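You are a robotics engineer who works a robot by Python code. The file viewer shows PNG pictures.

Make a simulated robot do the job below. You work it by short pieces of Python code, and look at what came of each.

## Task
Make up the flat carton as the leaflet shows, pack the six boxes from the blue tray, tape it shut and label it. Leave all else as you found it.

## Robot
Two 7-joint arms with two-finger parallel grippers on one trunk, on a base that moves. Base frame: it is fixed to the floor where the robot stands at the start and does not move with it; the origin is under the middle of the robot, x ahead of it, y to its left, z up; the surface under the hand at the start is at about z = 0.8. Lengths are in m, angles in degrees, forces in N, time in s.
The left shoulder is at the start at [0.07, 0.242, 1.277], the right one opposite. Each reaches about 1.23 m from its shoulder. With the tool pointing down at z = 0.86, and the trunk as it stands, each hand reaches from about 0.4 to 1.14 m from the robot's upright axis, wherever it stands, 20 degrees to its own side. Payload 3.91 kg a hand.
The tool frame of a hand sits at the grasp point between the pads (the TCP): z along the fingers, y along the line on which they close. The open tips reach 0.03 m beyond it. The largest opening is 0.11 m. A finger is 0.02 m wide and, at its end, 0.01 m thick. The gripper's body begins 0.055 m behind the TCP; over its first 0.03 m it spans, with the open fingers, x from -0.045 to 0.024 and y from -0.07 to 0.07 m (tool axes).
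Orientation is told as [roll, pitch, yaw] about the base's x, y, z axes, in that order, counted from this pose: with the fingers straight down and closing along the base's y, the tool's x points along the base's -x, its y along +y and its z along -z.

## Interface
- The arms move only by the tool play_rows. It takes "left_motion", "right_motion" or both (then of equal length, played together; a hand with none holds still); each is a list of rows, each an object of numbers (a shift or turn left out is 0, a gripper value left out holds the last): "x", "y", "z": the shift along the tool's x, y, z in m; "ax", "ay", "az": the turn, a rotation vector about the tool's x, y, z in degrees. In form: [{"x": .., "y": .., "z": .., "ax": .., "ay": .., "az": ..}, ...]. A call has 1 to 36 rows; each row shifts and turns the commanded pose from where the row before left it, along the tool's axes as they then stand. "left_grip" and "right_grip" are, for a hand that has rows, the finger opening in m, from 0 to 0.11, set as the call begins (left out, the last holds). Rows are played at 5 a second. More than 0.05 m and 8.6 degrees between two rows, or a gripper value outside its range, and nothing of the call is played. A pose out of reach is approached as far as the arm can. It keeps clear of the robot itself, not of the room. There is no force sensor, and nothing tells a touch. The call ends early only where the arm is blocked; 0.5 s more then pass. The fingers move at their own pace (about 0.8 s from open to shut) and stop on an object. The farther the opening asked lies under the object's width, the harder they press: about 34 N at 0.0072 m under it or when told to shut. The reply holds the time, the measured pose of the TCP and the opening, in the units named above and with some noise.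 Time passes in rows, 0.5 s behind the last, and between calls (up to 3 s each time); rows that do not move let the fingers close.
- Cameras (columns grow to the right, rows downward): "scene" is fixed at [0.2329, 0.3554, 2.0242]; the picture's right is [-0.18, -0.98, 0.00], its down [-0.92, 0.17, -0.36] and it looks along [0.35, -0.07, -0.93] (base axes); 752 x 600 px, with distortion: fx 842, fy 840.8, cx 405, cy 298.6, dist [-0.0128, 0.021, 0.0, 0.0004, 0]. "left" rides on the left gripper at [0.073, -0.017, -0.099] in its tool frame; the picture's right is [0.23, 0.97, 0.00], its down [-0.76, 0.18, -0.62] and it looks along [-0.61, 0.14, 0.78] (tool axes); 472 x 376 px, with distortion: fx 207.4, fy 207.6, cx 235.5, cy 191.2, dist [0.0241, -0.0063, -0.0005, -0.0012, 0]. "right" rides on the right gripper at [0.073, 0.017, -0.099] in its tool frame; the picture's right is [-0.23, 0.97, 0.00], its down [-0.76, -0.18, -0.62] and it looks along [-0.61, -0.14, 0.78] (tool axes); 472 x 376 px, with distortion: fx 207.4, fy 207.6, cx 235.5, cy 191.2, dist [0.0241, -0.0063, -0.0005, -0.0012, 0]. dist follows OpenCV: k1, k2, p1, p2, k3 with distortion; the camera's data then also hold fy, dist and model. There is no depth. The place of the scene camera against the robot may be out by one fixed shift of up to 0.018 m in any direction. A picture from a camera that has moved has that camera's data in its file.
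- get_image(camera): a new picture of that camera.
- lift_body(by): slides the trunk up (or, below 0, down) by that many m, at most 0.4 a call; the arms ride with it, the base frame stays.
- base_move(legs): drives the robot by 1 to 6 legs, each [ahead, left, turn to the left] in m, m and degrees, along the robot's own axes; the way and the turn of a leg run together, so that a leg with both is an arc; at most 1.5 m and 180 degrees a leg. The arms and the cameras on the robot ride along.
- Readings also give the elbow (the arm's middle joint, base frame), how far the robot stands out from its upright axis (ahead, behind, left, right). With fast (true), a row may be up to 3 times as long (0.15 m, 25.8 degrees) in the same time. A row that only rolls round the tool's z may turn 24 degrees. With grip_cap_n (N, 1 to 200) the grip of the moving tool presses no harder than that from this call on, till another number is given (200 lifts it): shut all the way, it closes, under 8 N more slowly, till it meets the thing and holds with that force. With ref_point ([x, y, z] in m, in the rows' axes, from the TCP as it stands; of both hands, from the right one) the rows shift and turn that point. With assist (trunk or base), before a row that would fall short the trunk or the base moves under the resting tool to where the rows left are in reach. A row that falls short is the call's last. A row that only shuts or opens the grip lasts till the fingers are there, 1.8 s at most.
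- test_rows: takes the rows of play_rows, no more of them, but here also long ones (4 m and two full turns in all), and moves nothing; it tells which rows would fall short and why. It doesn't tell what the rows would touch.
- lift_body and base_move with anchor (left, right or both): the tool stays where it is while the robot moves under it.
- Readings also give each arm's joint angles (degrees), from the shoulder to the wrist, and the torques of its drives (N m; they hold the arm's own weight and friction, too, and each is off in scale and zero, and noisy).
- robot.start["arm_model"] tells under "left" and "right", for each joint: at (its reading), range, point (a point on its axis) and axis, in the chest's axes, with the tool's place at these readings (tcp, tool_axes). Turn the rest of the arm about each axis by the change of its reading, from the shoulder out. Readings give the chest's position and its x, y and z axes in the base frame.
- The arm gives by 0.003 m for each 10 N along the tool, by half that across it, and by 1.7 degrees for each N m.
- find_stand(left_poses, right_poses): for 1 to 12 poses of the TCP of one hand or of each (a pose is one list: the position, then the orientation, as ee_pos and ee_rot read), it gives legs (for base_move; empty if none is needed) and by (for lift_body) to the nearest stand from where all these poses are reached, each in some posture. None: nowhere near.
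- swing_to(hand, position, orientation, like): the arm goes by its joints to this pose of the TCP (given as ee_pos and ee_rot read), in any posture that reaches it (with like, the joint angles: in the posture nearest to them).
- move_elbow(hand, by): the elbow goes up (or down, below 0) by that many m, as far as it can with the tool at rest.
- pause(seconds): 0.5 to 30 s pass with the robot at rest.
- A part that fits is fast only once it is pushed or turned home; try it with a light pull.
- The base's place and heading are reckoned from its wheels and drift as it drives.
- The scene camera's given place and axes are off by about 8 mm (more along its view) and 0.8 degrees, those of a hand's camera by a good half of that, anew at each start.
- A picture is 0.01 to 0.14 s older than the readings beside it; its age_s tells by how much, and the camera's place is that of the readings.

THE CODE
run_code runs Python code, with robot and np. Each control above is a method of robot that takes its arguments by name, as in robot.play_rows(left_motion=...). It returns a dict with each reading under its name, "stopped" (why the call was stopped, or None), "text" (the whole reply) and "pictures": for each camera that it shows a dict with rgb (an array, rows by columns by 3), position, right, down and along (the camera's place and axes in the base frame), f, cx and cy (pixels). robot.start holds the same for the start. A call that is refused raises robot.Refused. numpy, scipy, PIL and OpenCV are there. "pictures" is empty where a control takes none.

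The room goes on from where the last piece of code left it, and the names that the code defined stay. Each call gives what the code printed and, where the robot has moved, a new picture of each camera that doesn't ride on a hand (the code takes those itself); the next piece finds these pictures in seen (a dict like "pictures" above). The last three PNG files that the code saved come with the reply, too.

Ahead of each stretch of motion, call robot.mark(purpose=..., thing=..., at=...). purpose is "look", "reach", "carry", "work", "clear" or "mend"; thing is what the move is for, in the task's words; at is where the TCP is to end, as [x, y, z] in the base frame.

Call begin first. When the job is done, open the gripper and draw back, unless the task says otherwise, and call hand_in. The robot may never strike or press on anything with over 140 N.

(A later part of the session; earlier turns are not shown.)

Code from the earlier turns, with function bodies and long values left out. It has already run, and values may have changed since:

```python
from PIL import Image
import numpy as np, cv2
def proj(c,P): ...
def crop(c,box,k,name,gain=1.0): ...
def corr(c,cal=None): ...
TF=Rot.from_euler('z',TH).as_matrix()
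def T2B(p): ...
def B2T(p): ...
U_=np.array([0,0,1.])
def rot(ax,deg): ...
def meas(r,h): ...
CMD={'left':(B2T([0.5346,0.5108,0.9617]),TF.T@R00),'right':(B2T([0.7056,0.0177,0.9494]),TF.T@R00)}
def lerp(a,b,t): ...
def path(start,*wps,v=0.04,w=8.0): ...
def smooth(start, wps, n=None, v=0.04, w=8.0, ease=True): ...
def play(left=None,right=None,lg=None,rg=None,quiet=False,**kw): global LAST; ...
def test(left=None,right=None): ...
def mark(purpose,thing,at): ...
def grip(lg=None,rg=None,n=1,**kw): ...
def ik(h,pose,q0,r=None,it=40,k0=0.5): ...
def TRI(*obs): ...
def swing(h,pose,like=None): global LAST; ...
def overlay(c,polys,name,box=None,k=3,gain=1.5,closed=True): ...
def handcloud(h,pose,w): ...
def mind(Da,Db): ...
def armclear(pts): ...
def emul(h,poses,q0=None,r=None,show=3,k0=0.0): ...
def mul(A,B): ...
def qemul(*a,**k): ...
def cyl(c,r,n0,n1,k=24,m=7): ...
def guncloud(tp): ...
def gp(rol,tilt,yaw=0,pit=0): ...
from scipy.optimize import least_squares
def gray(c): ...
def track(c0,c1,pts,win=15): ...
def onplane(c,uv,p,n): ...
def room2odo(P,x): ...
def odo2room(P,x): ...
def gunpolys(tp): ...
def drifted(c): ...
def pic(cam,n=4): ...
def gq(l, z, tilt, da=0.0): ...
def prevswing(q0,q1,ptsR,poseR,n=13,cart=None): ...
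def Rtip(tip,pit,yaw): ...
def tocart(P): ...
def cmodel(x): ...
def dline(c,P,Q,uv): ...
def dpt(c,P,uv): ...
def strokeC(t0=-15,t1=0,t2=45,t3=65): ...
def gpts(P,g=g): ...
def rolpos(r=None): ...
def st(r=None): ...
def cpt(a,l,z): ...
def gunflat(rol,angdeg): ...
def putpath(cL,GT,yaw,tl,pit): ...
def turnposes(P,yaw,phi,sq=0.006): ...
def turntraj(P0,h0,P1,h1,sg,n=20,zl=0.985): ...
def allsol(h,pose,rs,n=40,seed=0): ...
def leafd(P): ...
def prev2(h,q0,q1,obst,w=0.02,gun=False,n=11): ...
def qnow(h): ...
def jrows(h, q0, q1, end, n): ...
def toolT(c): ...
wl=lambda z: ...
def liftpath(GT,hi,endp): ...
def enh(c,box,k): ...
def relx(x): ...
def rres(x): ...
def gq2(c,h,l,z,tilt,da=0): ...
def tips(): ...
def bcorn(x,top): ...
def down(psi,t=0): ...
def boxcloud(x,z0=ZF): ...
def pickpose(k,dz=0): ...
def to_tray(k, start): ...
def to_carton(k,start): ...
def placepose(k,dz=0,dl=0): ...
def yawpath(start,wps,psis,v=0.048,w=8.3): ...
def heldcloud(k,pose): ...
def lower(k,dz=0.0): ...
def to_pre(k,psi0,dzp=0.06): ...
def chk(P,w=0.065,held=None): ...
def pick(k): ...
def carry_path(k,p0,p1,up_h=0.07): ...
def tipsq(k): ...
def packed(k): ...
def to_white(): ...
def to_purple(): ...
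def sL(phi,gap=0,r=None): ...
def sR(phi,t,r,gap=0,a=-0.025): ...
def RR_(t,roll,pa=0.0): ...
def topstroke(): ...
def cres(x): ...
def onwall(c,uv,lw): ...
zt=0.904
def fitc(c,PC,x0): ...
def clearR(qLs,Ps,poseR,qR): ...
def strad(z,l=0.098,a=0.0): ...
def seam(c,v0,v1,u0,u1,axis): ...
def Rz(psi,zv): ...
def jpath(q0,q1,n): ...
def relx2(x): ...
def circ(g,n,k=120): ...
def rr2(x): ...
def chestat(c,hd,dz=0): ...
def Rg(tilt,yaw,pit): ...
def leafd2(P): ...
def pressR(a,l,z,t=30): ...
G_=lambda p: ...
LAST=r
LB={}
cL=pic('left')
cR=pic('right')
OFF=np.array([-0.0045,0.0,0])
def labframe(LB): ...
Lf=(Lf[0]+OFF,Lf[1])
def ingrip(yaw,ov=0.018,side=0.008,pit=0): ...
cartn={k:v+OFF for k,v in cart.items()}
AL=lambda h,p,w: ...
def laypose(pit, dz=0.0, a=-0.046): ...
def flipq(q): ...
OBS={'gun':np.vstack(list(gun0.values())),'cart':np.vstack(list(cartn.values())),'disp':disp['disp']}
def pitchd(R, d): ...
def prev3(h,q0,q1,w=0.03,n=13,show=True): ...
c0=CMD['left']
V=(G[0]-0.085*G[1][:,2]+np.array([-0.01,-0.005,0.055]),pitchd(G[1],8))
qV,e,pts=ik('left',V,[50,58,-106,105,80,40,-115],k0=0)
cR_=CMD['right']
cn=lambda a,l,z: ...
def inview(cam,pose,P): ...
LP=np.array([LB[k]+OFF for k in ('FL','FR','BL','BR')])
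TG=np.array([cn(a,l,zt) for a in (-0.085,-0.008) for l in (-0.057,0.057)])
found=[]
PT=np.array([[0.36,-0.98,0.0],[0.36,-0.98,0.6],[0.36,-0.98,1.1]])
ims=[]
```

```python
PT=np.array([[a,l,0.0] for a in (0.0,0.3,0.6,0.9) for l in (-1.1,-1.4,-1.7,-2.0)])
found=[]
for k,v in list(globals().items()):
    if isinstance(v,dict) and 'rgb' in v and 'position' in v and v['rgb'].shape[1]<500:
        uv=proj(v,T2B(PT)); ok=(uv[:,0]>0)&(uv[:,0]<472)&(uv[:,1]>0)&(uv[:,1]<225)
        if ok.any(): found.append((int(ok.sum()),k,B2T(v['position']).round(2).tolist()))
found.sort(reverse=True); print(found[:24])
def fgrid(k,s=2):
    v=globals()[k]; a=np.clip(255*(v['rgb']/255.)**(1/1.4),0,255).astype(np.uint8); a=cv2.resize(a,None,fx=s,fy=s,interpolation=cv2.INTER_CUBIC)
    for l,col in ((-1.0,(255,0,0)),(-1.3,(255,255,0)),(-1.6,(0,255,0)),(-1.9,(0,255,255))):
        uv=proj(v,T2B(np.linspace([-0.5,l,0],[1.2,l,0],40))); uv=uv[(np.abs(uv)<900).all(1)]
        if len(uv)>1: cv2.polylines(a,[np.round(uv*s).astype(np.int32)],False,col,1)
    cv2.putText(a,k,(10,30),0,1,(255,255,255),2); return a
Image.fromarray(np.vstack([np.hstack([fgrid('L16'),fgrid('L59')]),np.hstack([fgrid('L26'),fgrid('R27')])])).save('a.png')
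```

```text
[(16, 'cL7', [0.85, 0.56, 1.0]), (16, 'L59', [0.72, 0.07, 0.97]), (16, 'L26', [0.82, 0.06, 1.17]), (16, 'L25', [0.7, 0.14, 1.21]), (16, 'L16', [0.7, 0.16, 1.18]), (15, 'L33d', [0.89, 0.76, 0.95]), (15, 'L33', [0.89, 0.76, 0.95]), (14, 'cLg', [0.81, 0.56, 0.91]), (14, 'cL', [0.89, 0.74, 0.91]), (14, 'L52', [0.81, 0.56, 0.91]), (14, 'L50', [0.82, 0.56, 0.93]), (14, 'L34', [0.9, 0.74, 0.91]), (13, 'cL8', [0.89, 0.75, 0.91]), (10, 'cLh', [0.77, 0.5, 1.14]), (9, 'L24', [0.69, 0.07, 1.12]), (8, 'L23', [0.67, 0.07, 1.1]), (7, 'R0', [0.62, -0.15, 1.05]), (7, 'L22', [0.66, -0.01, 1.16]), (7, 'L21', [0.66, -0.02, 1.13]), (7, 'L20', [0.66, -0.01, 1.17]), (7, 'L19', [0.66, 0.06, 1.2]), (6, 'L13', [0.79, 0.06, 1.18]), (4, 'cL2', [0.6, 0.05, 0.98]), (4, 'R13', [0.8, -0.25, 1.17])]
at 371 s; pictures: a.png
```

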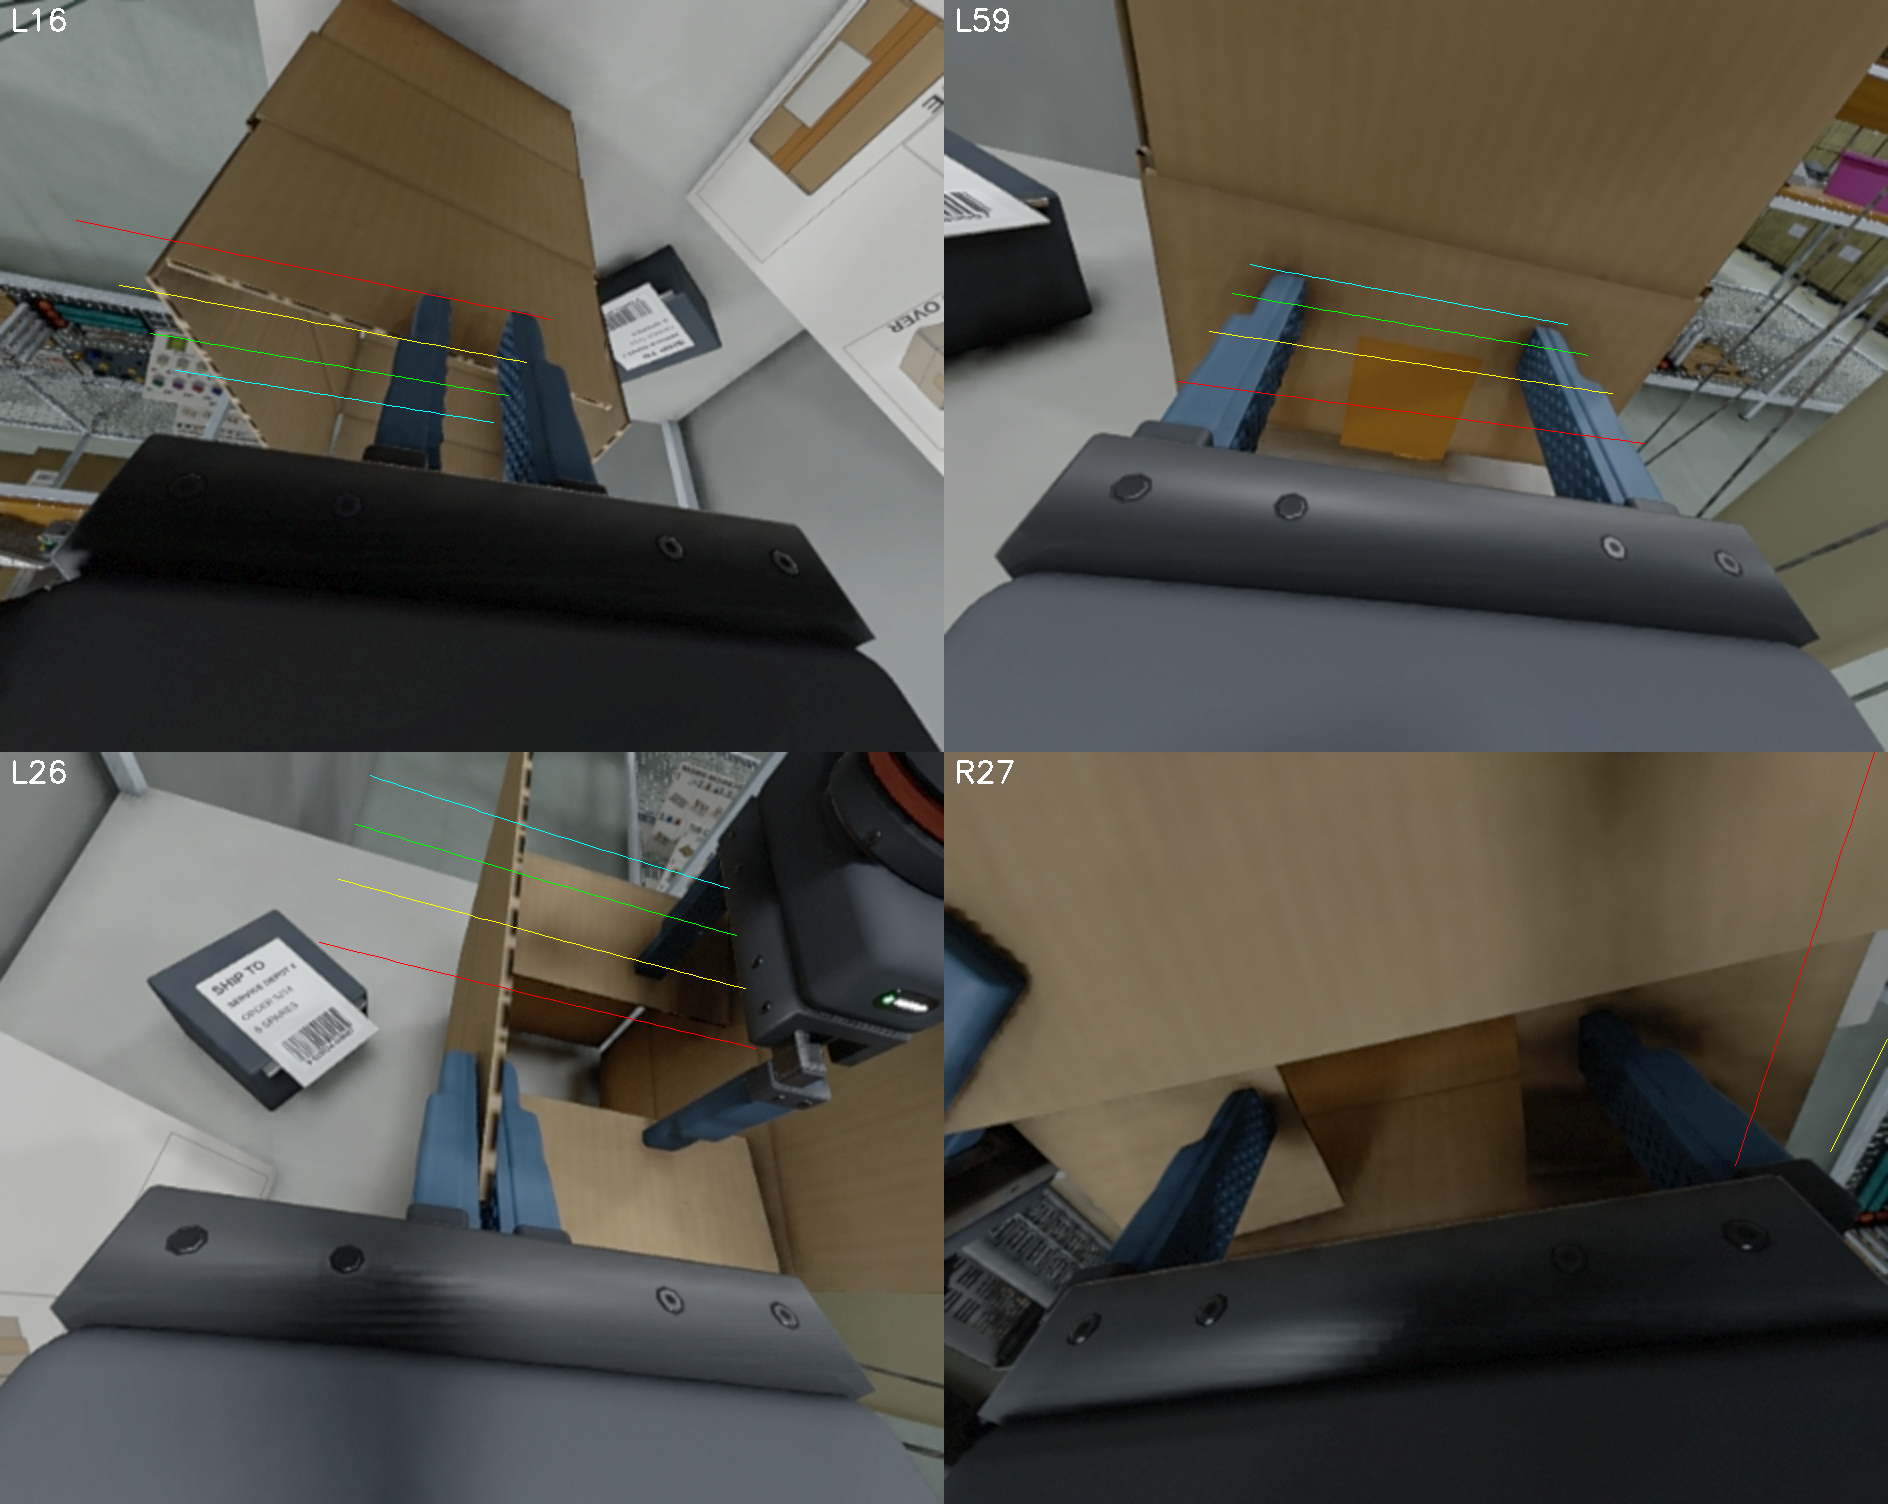

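```python
c0=CMD['left']
W0=(np.array([0.845,0.34,1.005]),lerp(c0,V,0.1)[1])
PA=smooth(c0,[(c0[0]-0.065*c0[1][:,2],c0[1]),(np.array([0.922,0.59,0.94]),c0[1]),W0],v=0.045); o=emul('left',PA,show=0)
RW=Rtip(cn(0.0,-0.145,0.955),32,35); pr=smooth(cR_,[(cR_[0]+np.array([-0.03,0,0.03]),cR_[1]),RW],n=len(PA)); oR=emul('right',pr,show=0); print(oR[-1][0].round(0))
t_=test(PA,pr); assert 'every row' in t_['text'] and min(armclear(x[2])[0] for x in o)>0.028
mark('reach','label (from the tape gun to the label dispenser)',V[0])
r=play(PA,pr)
prev3('left',qnow('left'),qV,w=0.05)
cS=pic('scene',4); cR8=pic('right',6)
overlay(cR8,[[LP[0],LP[1],LP[3],LP[2]],[cn(a,l,zt) for a,l in ((-.093,-.133),(.093,-.133),(.093,.133),(-.093,.133))]],'r.png',k=3,gain=1.3)
```

```text
left min clearance (np.float64(0.033), 'beam_hi') at 5 min margin 23 max err 0.000
right min clearance (np.float64(0.213), 'table') at 0 min margin 5 max err 0.000
[  12.   54.  -72.  139.  -20.  -49. -121.]
every row is in reach
left p [0.8427 0.3411 1.0041] err mm [-2.3  1.1 -0.9] rot err [ 0.2 -0.2 -0.2] w 0.05 q [73.1, 88.5, -104.0, 104.3, 104.0, -45.8, -80.5] tq [15.52, 12.59, 14.78, 1.9, -0.19, -0.33, -0.09] elb [0.39 0.53 1.44]
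right p [ 0.6445 -0.3424  0.9797] err mm [1.5 1.3 0.7] rot err [-0.3  0.3  0.1] w 0.0 q [12.3, 53.9, -72.1, 139.3, -19.8, -49.2, -121.6] tq [13.25, 16.17, 4.76, 17.14, -0.63, 0.41, 0.26] elb [ 0.36 -0.92  1.12]
t 374.5 stopped None chest [0.3063, -0.1662, 1.4586]
[0.84 0.34 1.01] z [ 0.2 -0.4 -0.9] elb [0.39 0.53 1.44] [0.048 0.175 0.126 0.161 0.168] ('fing', 'gun')
[0.85 0.31 0.99] z [ 0.2 -0.4 -0.9] elb [0.4  0.52 1.43] [0.047 0.154 0.108 0.138 0.172] ('fing', 'gun')
[0.86 0.29 0.98] z [ 0.3 -0.4 -0.9] elb [0.42 0.52 1.42] [0.046 0.135 0.095 0.119 0.184] ('fing', 'gun')
[0.87 0.26 0.96] z [ 0.4 -0.4 -0.8] elb [0.43 0.52 1.41] [0.045 0.118 0.089 0.103 0.172] ('cam', 'gun')
[0.87 0.23 0.95] z [ 0.4 -0.5 -0.8] elb [0.45 0.51 1.4 ] [0.045 0.103 0.094 0.091 0.165] ('cam', 'gun')
[0.87 0.19 0.94] z [ 0.5 -0.5 -0.7] elb [0.46 0.51 1.39] [0.047 0.091 0.088 0.083 0.167] ('cam', 'gun')
[0.87 0.16 0.93] z [ 0.5 -0.5 -0.7] elb [0.47 0.5  1.38] [0.051 0.082 0.086 0.08  0.178] ('cam', 'gun')
[0.87 0.13 0.92] z [ 0.5 -0.6 -0.6] elb [0.49 0.5  1.36] [0.056 0.076 0.096 0.081 0.181] ('fing', 'disp')
[0.86 0.1  0.92] z [ 0.6 -0.6 -0.5] elb [0.5  0.49 1.35] [0.063 0.073 0.096 0.086 0.154] ('fing', 'disp')
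[0.85 0.06 0.92] z [ 0.6 -0.7 -0.4] elb [0.51 0.48 1.34] [0.07  0.073 0.103 0.089 0.134] ('fing', 'disp')
[0.84 0.03 0.92] z [ 0.6 -0.7 -0.3] elb [0.51 0.48 1.32] [0.077 0.076 0.116 0.095 0.108] ('body', 'cart')
[0.82 0.   0.92] z [ 0.6 -0.7 -0.2] elb [0.52 0.47 1.31] [0.085 0.076 0.124 0.105 0.08 ] ('body', 'cart')
[ 0.8  -0.02  0.93] z [ 0.6 -0.8 -0.1] elb [0.53 0.46 1.29] [0.093 0.076 0.134 0.121 0.054] ('body', 'cart')
dev 0.066 sink 0.011 min arm,table,tray,leaf,obs [0.045 0.073 0.086 0.08  0.054]
at 375 s; pictures: scene, r.png
```

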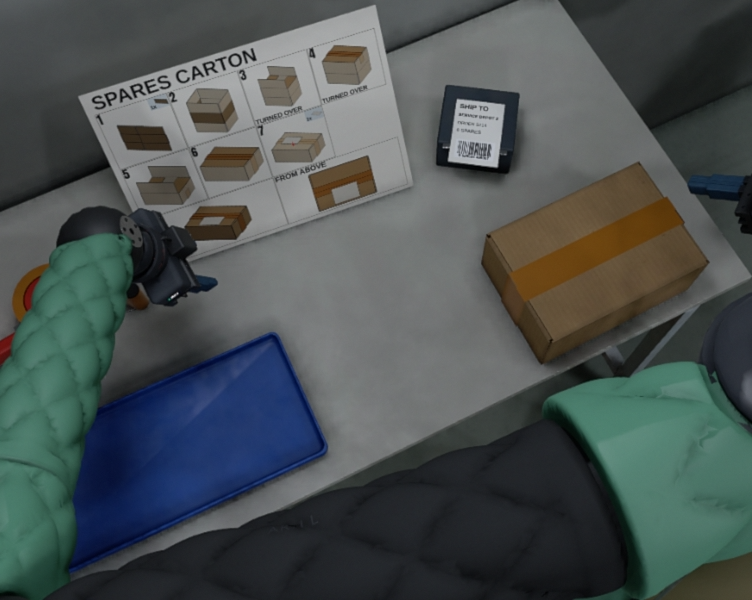

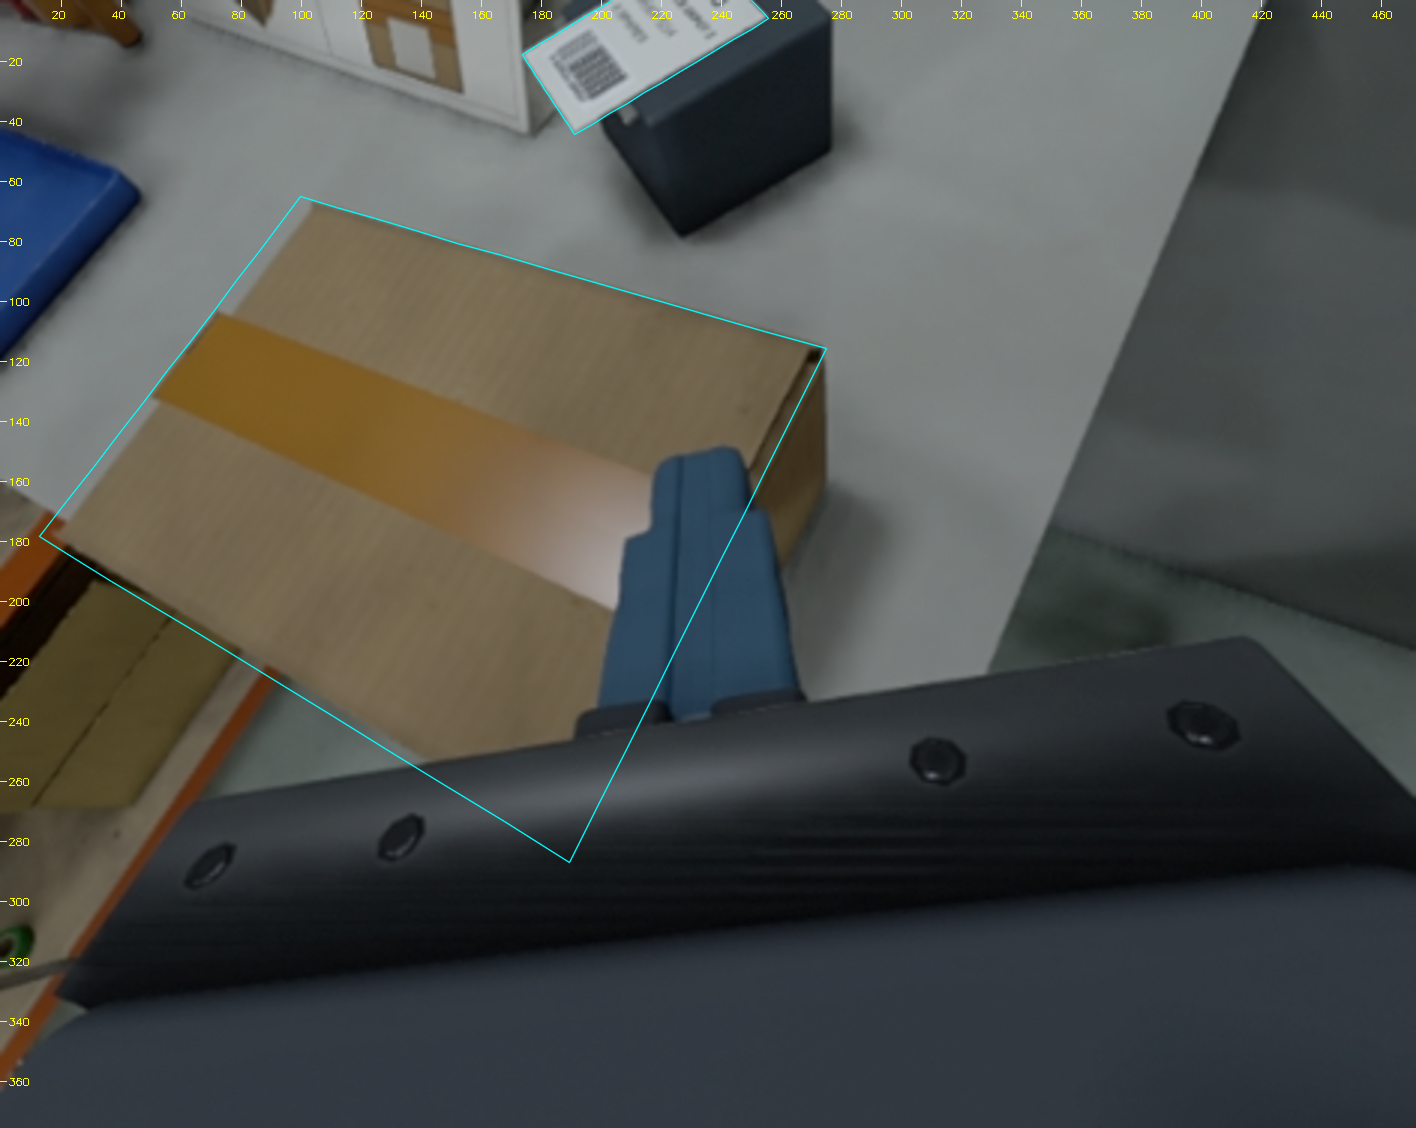

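```python
qV,e,pts=ik('left',V,[55,68,-110,113,82,37,-118],k0=0); print(qV.round(0),pts[3].round(2),armclear(pts))
r=swing('left',V,qV)
cL9=pic('left',8); cR9=pic('right',8); cs9=pic('scene',4)
overlay(cL9,[[LP[0],LP[1],LP[3],LP[2]],[cn(a,l,zt) for a,l in ((-.093,-.133),(.093,-.133),(.093,.133),(-.093,.133))]],'l.png',k=3,gain=1.3)
crop(cL9,(200,60,380,240),6,'a.png',1.3); crop(cR9,(80,0,280,90),6,'r.png',1.3)
```

```text
[  53.   65. -112.  113.   81.   37. -117.] [0.54 0.46 1.3 ] (np.float64(0.096), 'upright')
left p [ 0.8065 -0.0231  0.9262] err mm [-0.4 -0.5 -1.2] rot err [-0.2  0.1 -0.2] w 0.05 q [48.5, 66.5, -106.3, 113.9, 79.6, 35.1, -117.4] tq [19.96, 20.23, 10.14, 9.4, -0.7, 0.33, -0.19] elb [0.52 0.46 1.29]
t 378.2 stopped None chest [0.3077, -0.169, 1.4566]
at 378 s; pictures: scene, l.png, a.png, r.png
```

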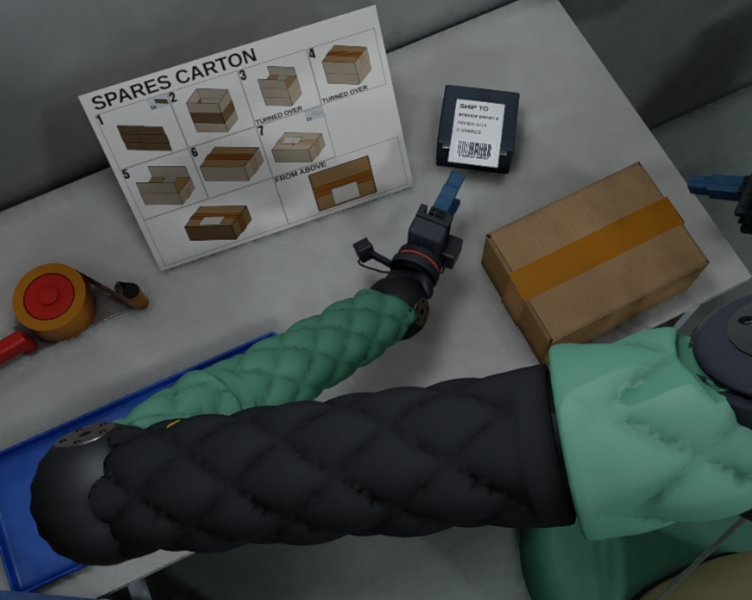

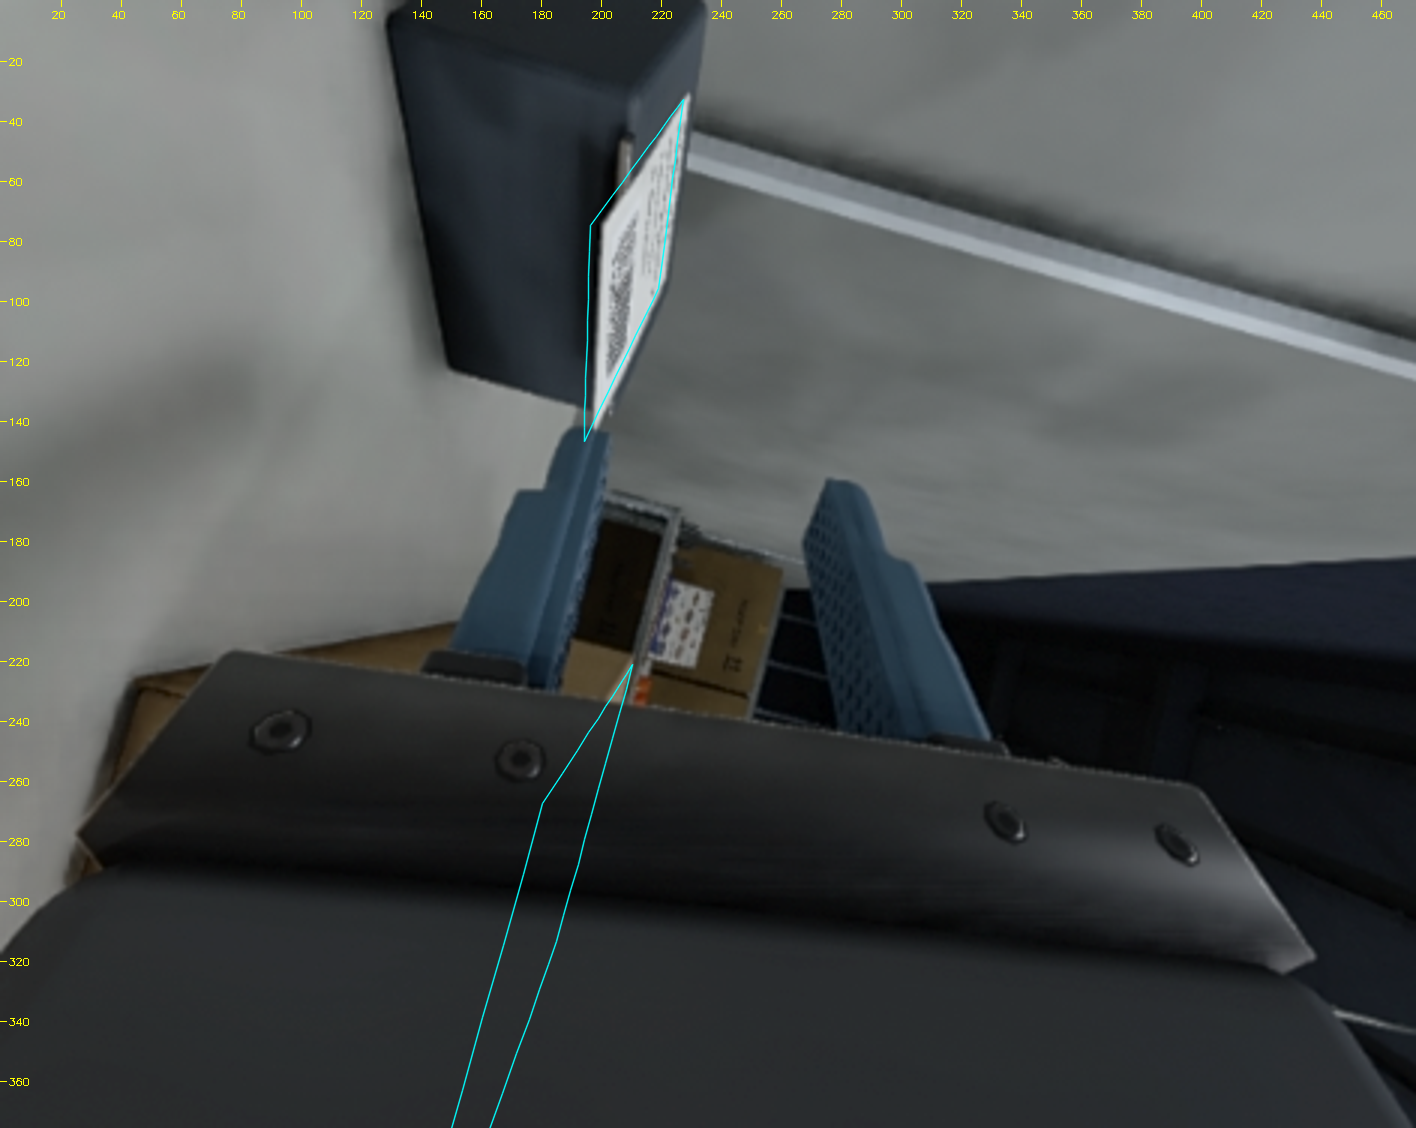

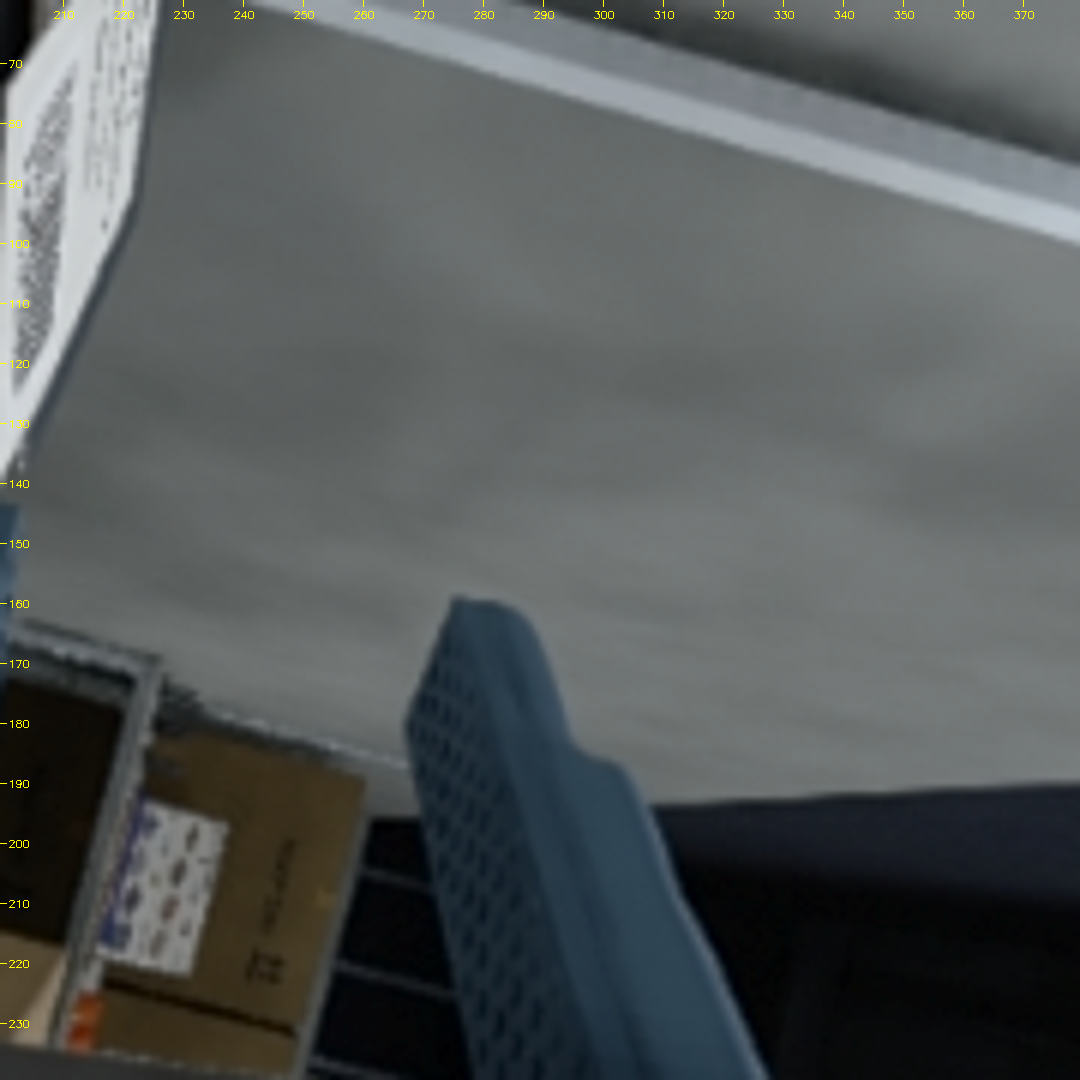

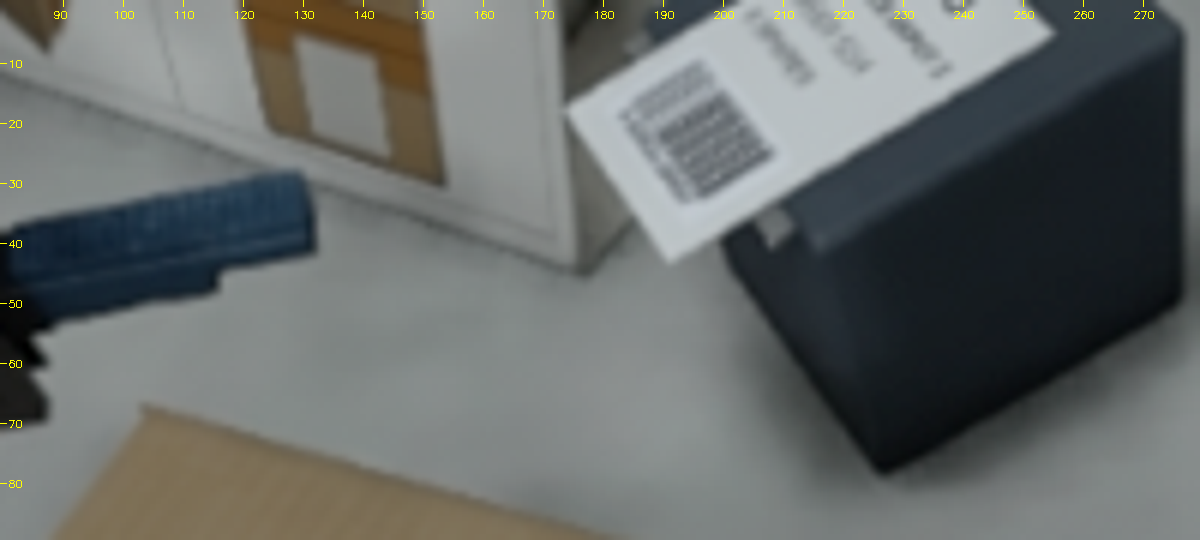

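```python
crop(cL9,(180,20,245,90),14,'a.png',1.3); crop(cL9,(180,80,245,150),14,'b.png',1.3)
ob={'FL':((cL9,(200.0,73.5)),(cR9,(173.8,18.0))),'FR':((cL9,(197.7,143.0)),(cR9,(191.0,43.2))),'BR':((cL9,(221.3,93.0)),(cR9,(255.2,5.0)))}
for k,o in ob.items():
    P,res=TRI(*o); print(k,P,(P-LB[k]-OFF)*1000,np.abs(res).max())
```

```text
FL [ 0.8956 -0.0702  0.8733] [ 0.9954 -0.648   1.0852] 2.2
FR [ 0.8532 -0.1326  0.8742] [3.5208 0.9423 1.6072] 1.6
BR [ 0.9474 -0.1964  0.8746] [2.5897 1.7691 1.1508] 1.7
at 378 s; pictures: a.png, b.png
```

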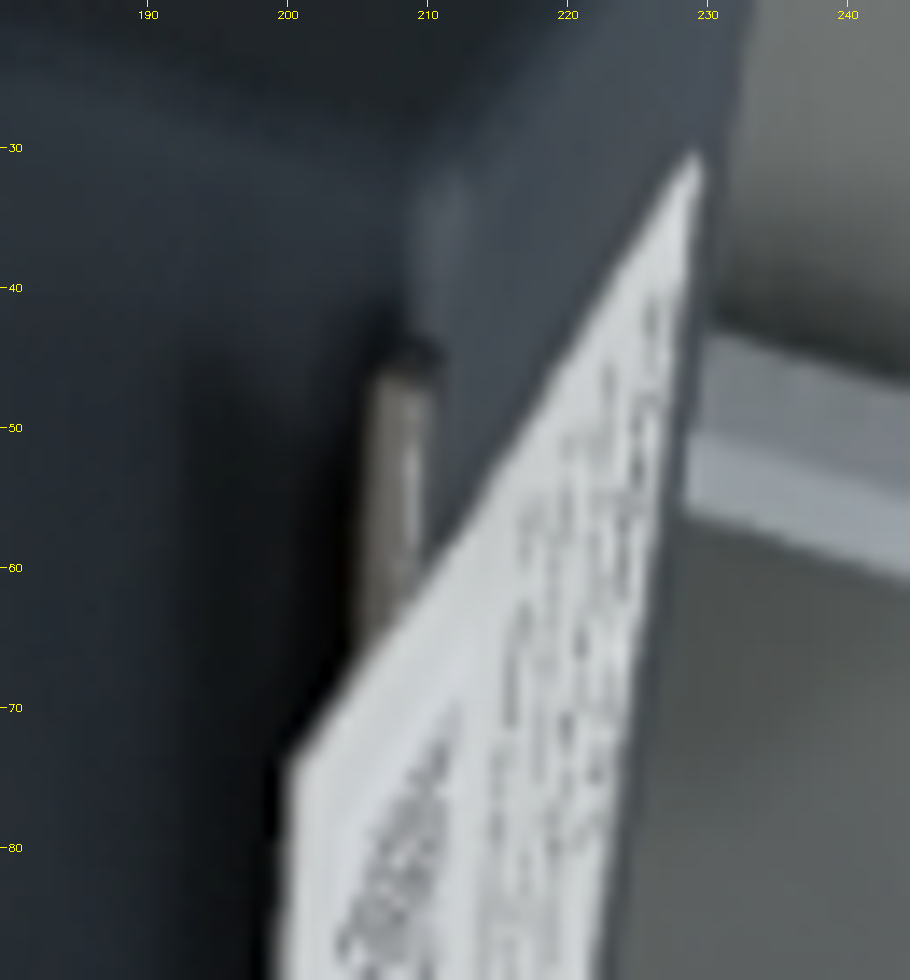

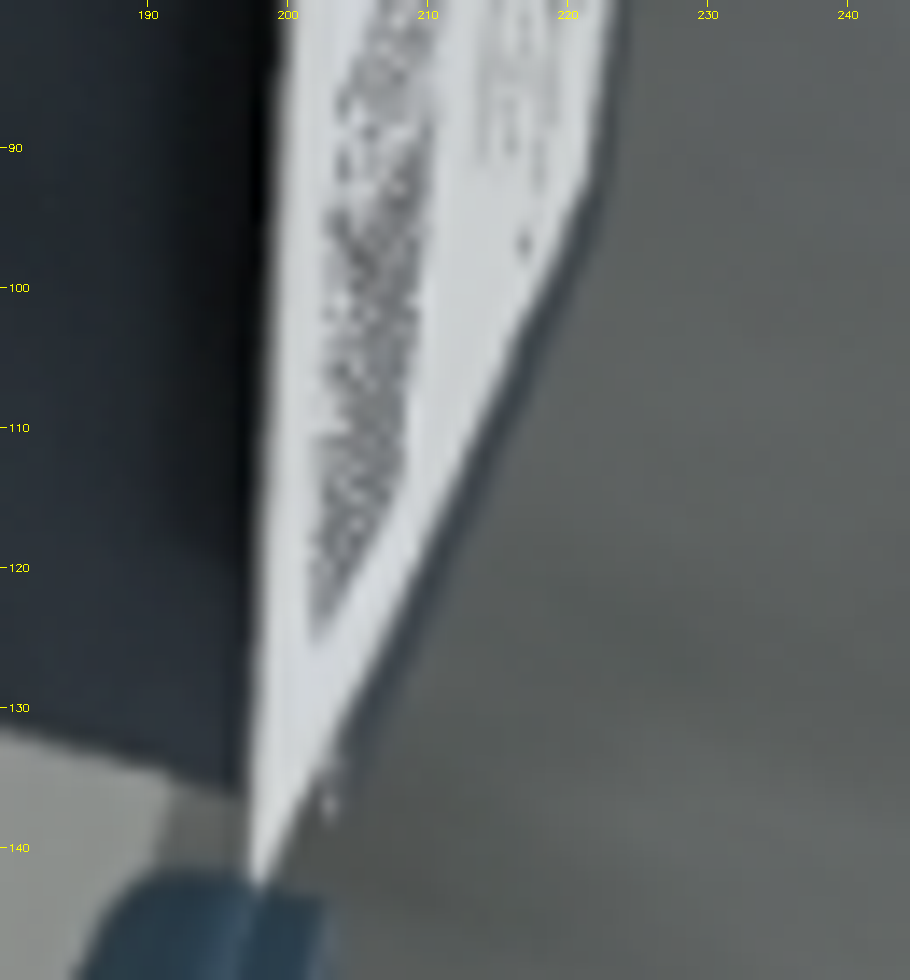

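```python
LW,LL=0.077,0.114
LC={'FL':np.array([0,LW/2,0]),'FR':np.array([0,-LW/2,0]),'BL':np.array([LL,LW/2,0]),'BR':np.array([LL,-LW/2,0])}
def fitlab(obs,x0):
    f=lambda x:np.concatenate([dpt(c,rot(U_,x[3])@LC[k]+x[:3],np.array(uv)) for c,k,uv in obs])
    s=least_squares(f,x0,x_scale=[.001,.001,.001,1]); return s.x,f(s.x).round(1)
oL=[(cL9,'FL',(199.8,73.7)),(cL9,'FR',(197.4,144.0)),(cL9,'BL',(229.8,29.3)),(cL9,'BR',(221.7,92.0))]
oR_=[(cR9,'FL',(173.8,18.0)),(cR9,'FR',(191.0,43.2)),(cR9,'BR',(255.2,5.0))]
x0=np.r_[Lf[0],-34.6]
xa,ra=fitlab(oL,x0); xb,rb=fitlab(oL+oR_,x0); print(x0); print(xa,ra); print(xb,rb)
xm=(xa+xb)/2; Lf=(xm[:3],rot(U_,xm[3]))
GI=ingrip(-12,ov=0.018,side=0.006); G=mul(Lf,GI); G=(G[0]+U_*0.0005,G[1]); Gp=(G[0]-0.028*G[1][:,2],G[1])
PB=smooth(CMD['left'],[(Gp[0]+U_*0.012-0.012*G[1][:,2],lerp(V,Gp,0.9)[1]),Gp],v=0.03); o2=emul('left',PB,show=1)
print([mind(handcloud('left',p,0.05),cartn)[0][0] for p in PB])
```

```text
[  0.8721  -0.1015   0.8724 -34.6   ]
[  0.8753  -0.1023   0.8754 -33.4784] [ 0.8  0.3  0.2 -0.2 -0.6 -0.8 -0.8  0.7]
[  0.8742  -0.1016   0.8744 -33.6067] [-0.8  0.6 -1.   0.3 -1.7 -0.4 -1.7  1.2 -0.8 -2.3  0.5 -1.5  0.4 -1.7]
0 [  48.   64. -106.  111.   79.   37. -116.] err 0.000 m 33 elb [0.53 0.45 1.27] (np.float64(0.085), 'table')
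1 [  46.   61. -105.  107.   80.   41. -116.] err 0.000 m 37 elb [0.55 0.43 1.25] (np.float64(0.059), 'table')
2 [  45.   57. -104.  104.   80.   45. -116.] err 0.000 m 40 elb [0.56 0.41 1.23] (np.float64(0.033), 'table')
3 [  45.   56. -104.  102.   80.   46. -116.] err 0.000 m 42 elb [0.57 0.4  1.22] (np.float64(0.022), 'table')
left min clearance (np.float64(0.022), 'table') at 3 min margin 33 max err 0.000
[42, 26, 23, 22]
at 378 s; pictures: none, as the robot has not moved
```

```python
t_=test(PB); assert 'every row' in t_['text']
mark('reach','label (free end)',G[0])
r=play(PB,lg=0.022)
cL10=pic('left',8); cR10=pic('right',8)
LPn=np.array([Lf[1]@LC[k]+Lf[0] for k in ('FL','FR','BR','BL')])
overlay(cL10,[LPn],'l.png',k=3,gain=1.3)
crop(cL10,(200,40,310,200),7,'a.png',1.5); overlay(cR10,[LPn],'r.png',(100,0,280,90),7,1.3)
```

```text
every row is in reach
left p [ 0.8525 -0.0665  0.8748] err mm [ 0.  -1.  -0.6] rot err [-0.1  0.4  0.1] w 0.0218 q [44.4, 56.2, -104.0, 103.1, 80.0, 45.6, -117.1] tq [23.31, 19.3, 9.95, 10.01, -0.83, 0.29, -0.13] elb [0.57 0.41 1.22]
t 379.4 stopped None chest [0.309, -0.1692, 1.4597]
at 379 s; pictures: scene, l.png, a.png, r.png
```

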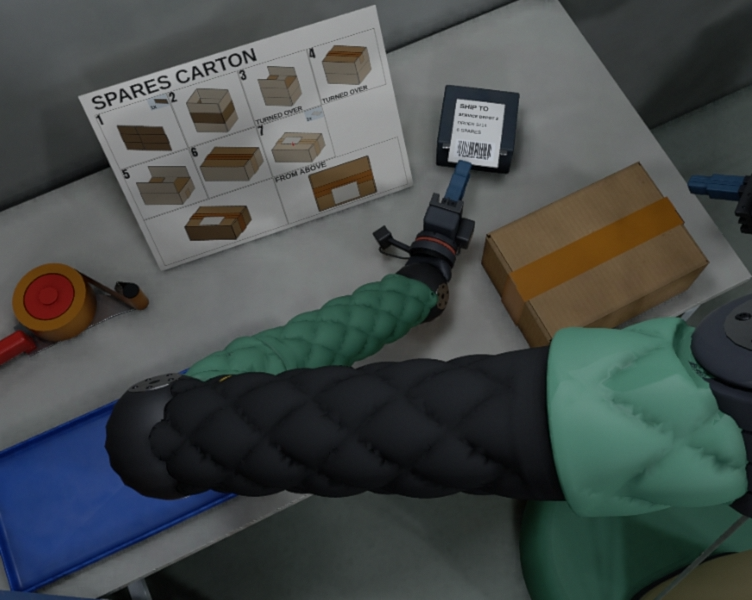

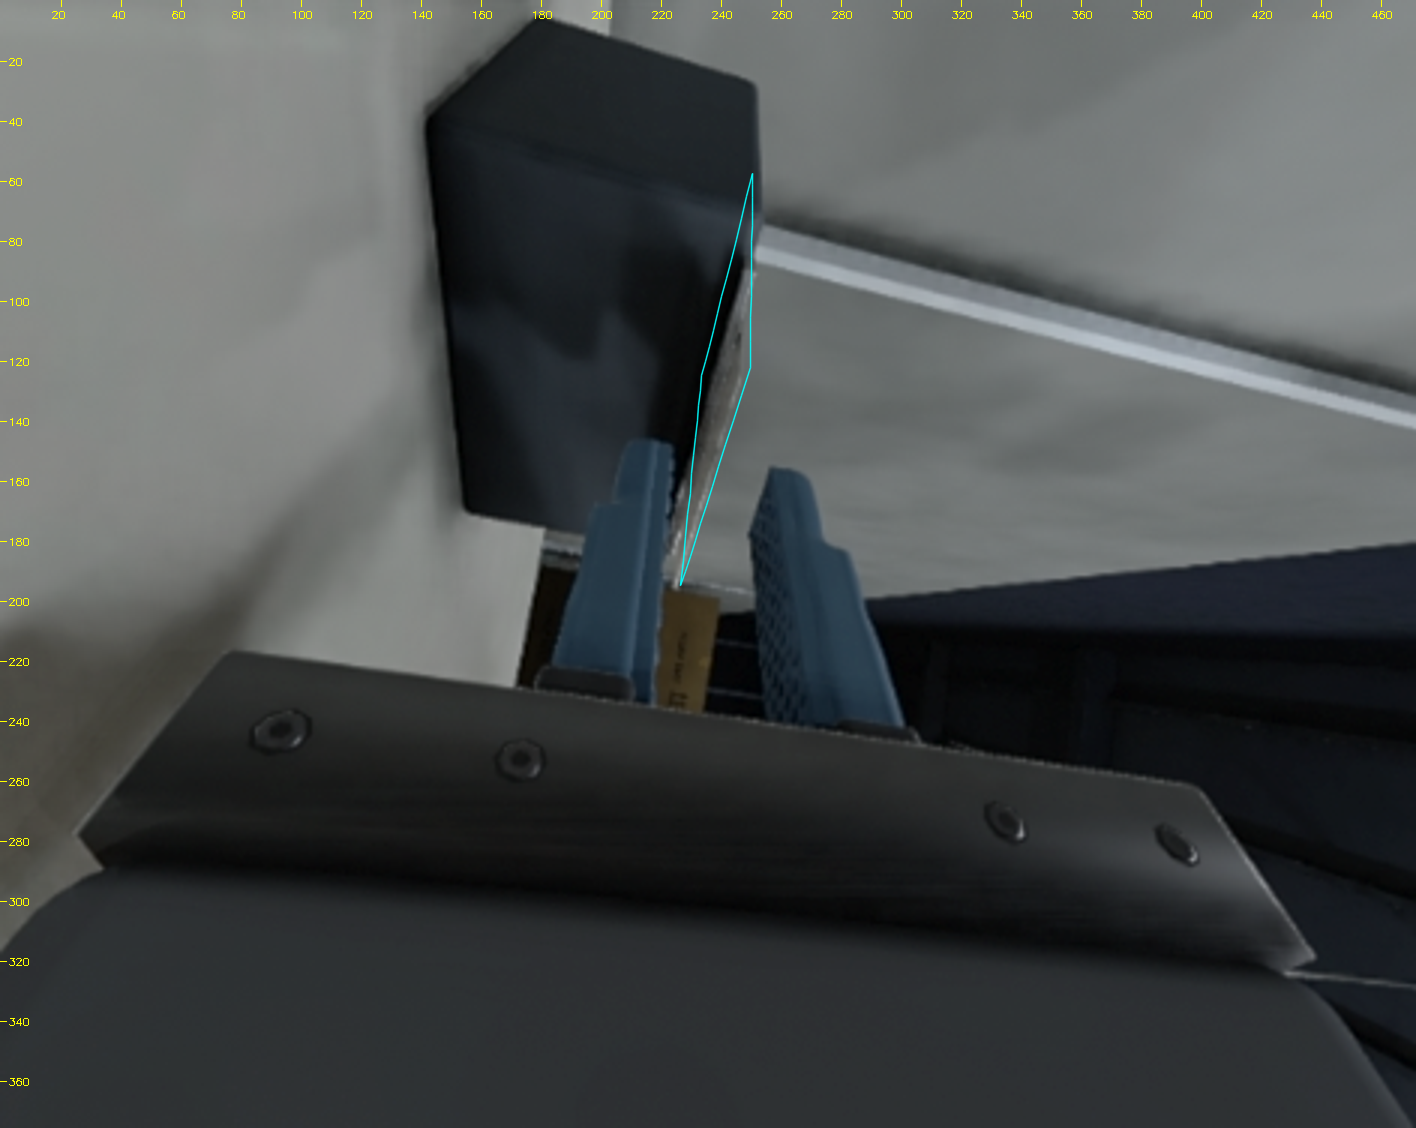

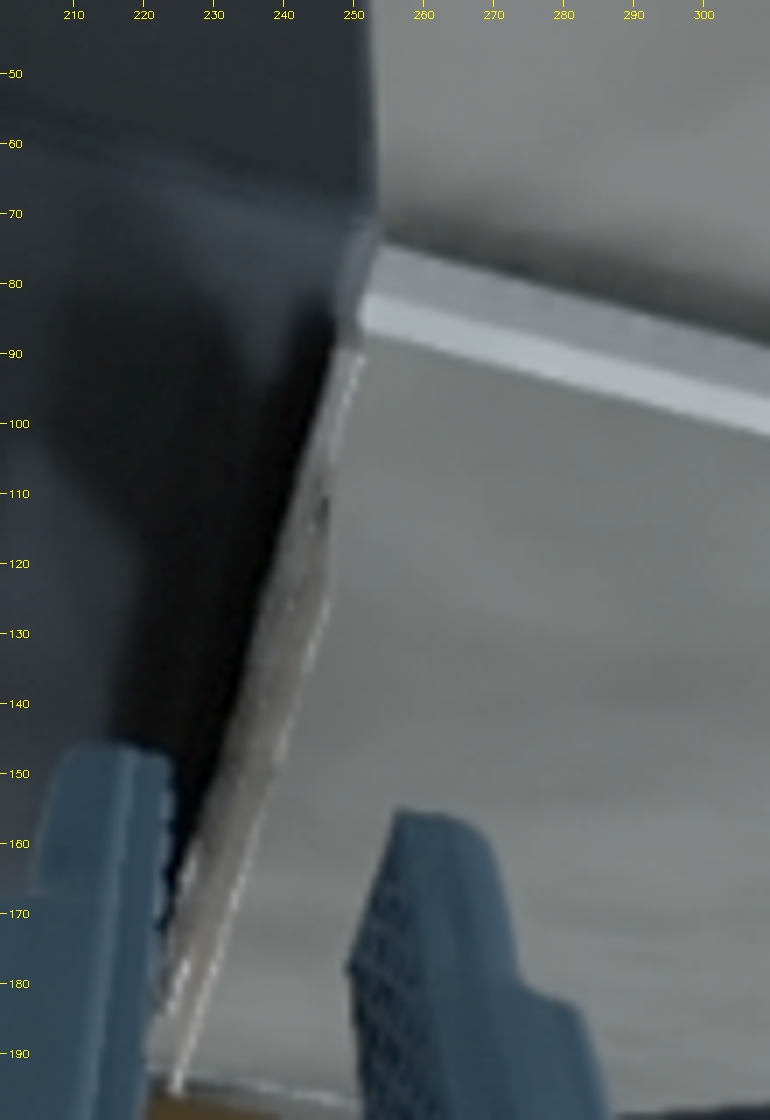

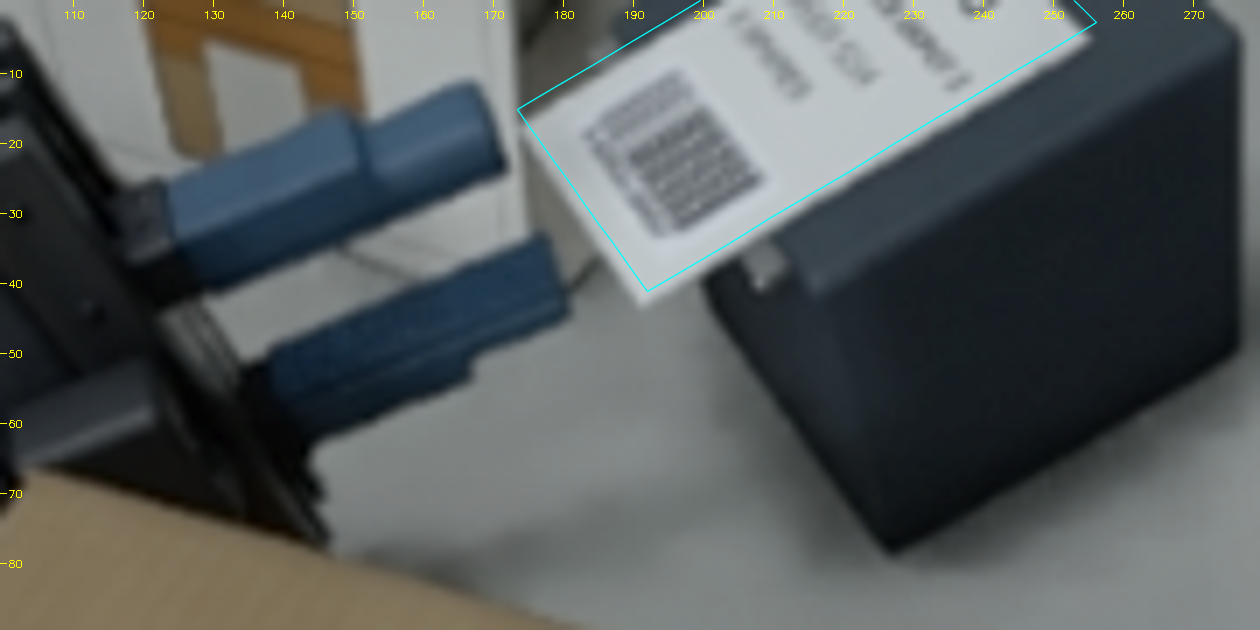

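```python
oL2=[(cL10,'FL',(246.3,124.5)),(cL10,'FR',(224.3,195.8))]
xc,rc=fitlab(oL+oL2+oR_,xm); print(xc,rc)
xd,rd=fitlab(oL2+oR_,xm); print(xd,rd)
Lf=(np.r_[xc[:2],0.8735],rot(U_,xc[3])); G=mul(Lf,GI); G=(G[0]+U_*0.0008,G[1]); print(G[0],CMD['left'][0])
PI_=[lerp(CMD['left'],G,t) for t in (0.5,0.87,1.0)]
r=play(PI_,quiet=True); r=grip(lg=0.0)
cL11=pic('left',6); cR11=pic('right',6)
crop(cL11,(190,40,310,240),5,'a.png',1.5); crop(cR11,(100,0,280,90),7,'r.png',1.3)
```

```text
[  0.8737  -0.1023   0.874  -33.181 ] [-1.4  1.7 -1.4  0.7 -2.1 -0.4 -1.9  1.1  1.3 -1.   0.8 -0.4 -0.7 -1.7  1.  -0.9  0.6 -1.4]
[  0.8727  -0.102    0.8731 -33.3737] [-0.1 -0.2 -0.4  0.5 -0.8 -0.7  0.6  0.1  0.2 -0.2]
[ 0.8709 -0.0859  0.8743] [ 0.8524 -0.0655  0.8754]
left p [ 0.8698 -0.0874  0.8756] err mm [-1.1 -1.6  1.3] rot err [-0.4 -0.2  0.3] w 0.0003 q [44.8, 53.9, -103.3, 101.8, 82.1, 45.3, -118.5] tq [23.01, 17.48, 8.83, 7.8, -0.48, -0.22, -0.02] elb [0.58 0.39 1.21]
t 380.9 stopped None chest [0.3089, -0.1695, 1.4583]
at 381 s; pictures: scene, a.png, r.png
```

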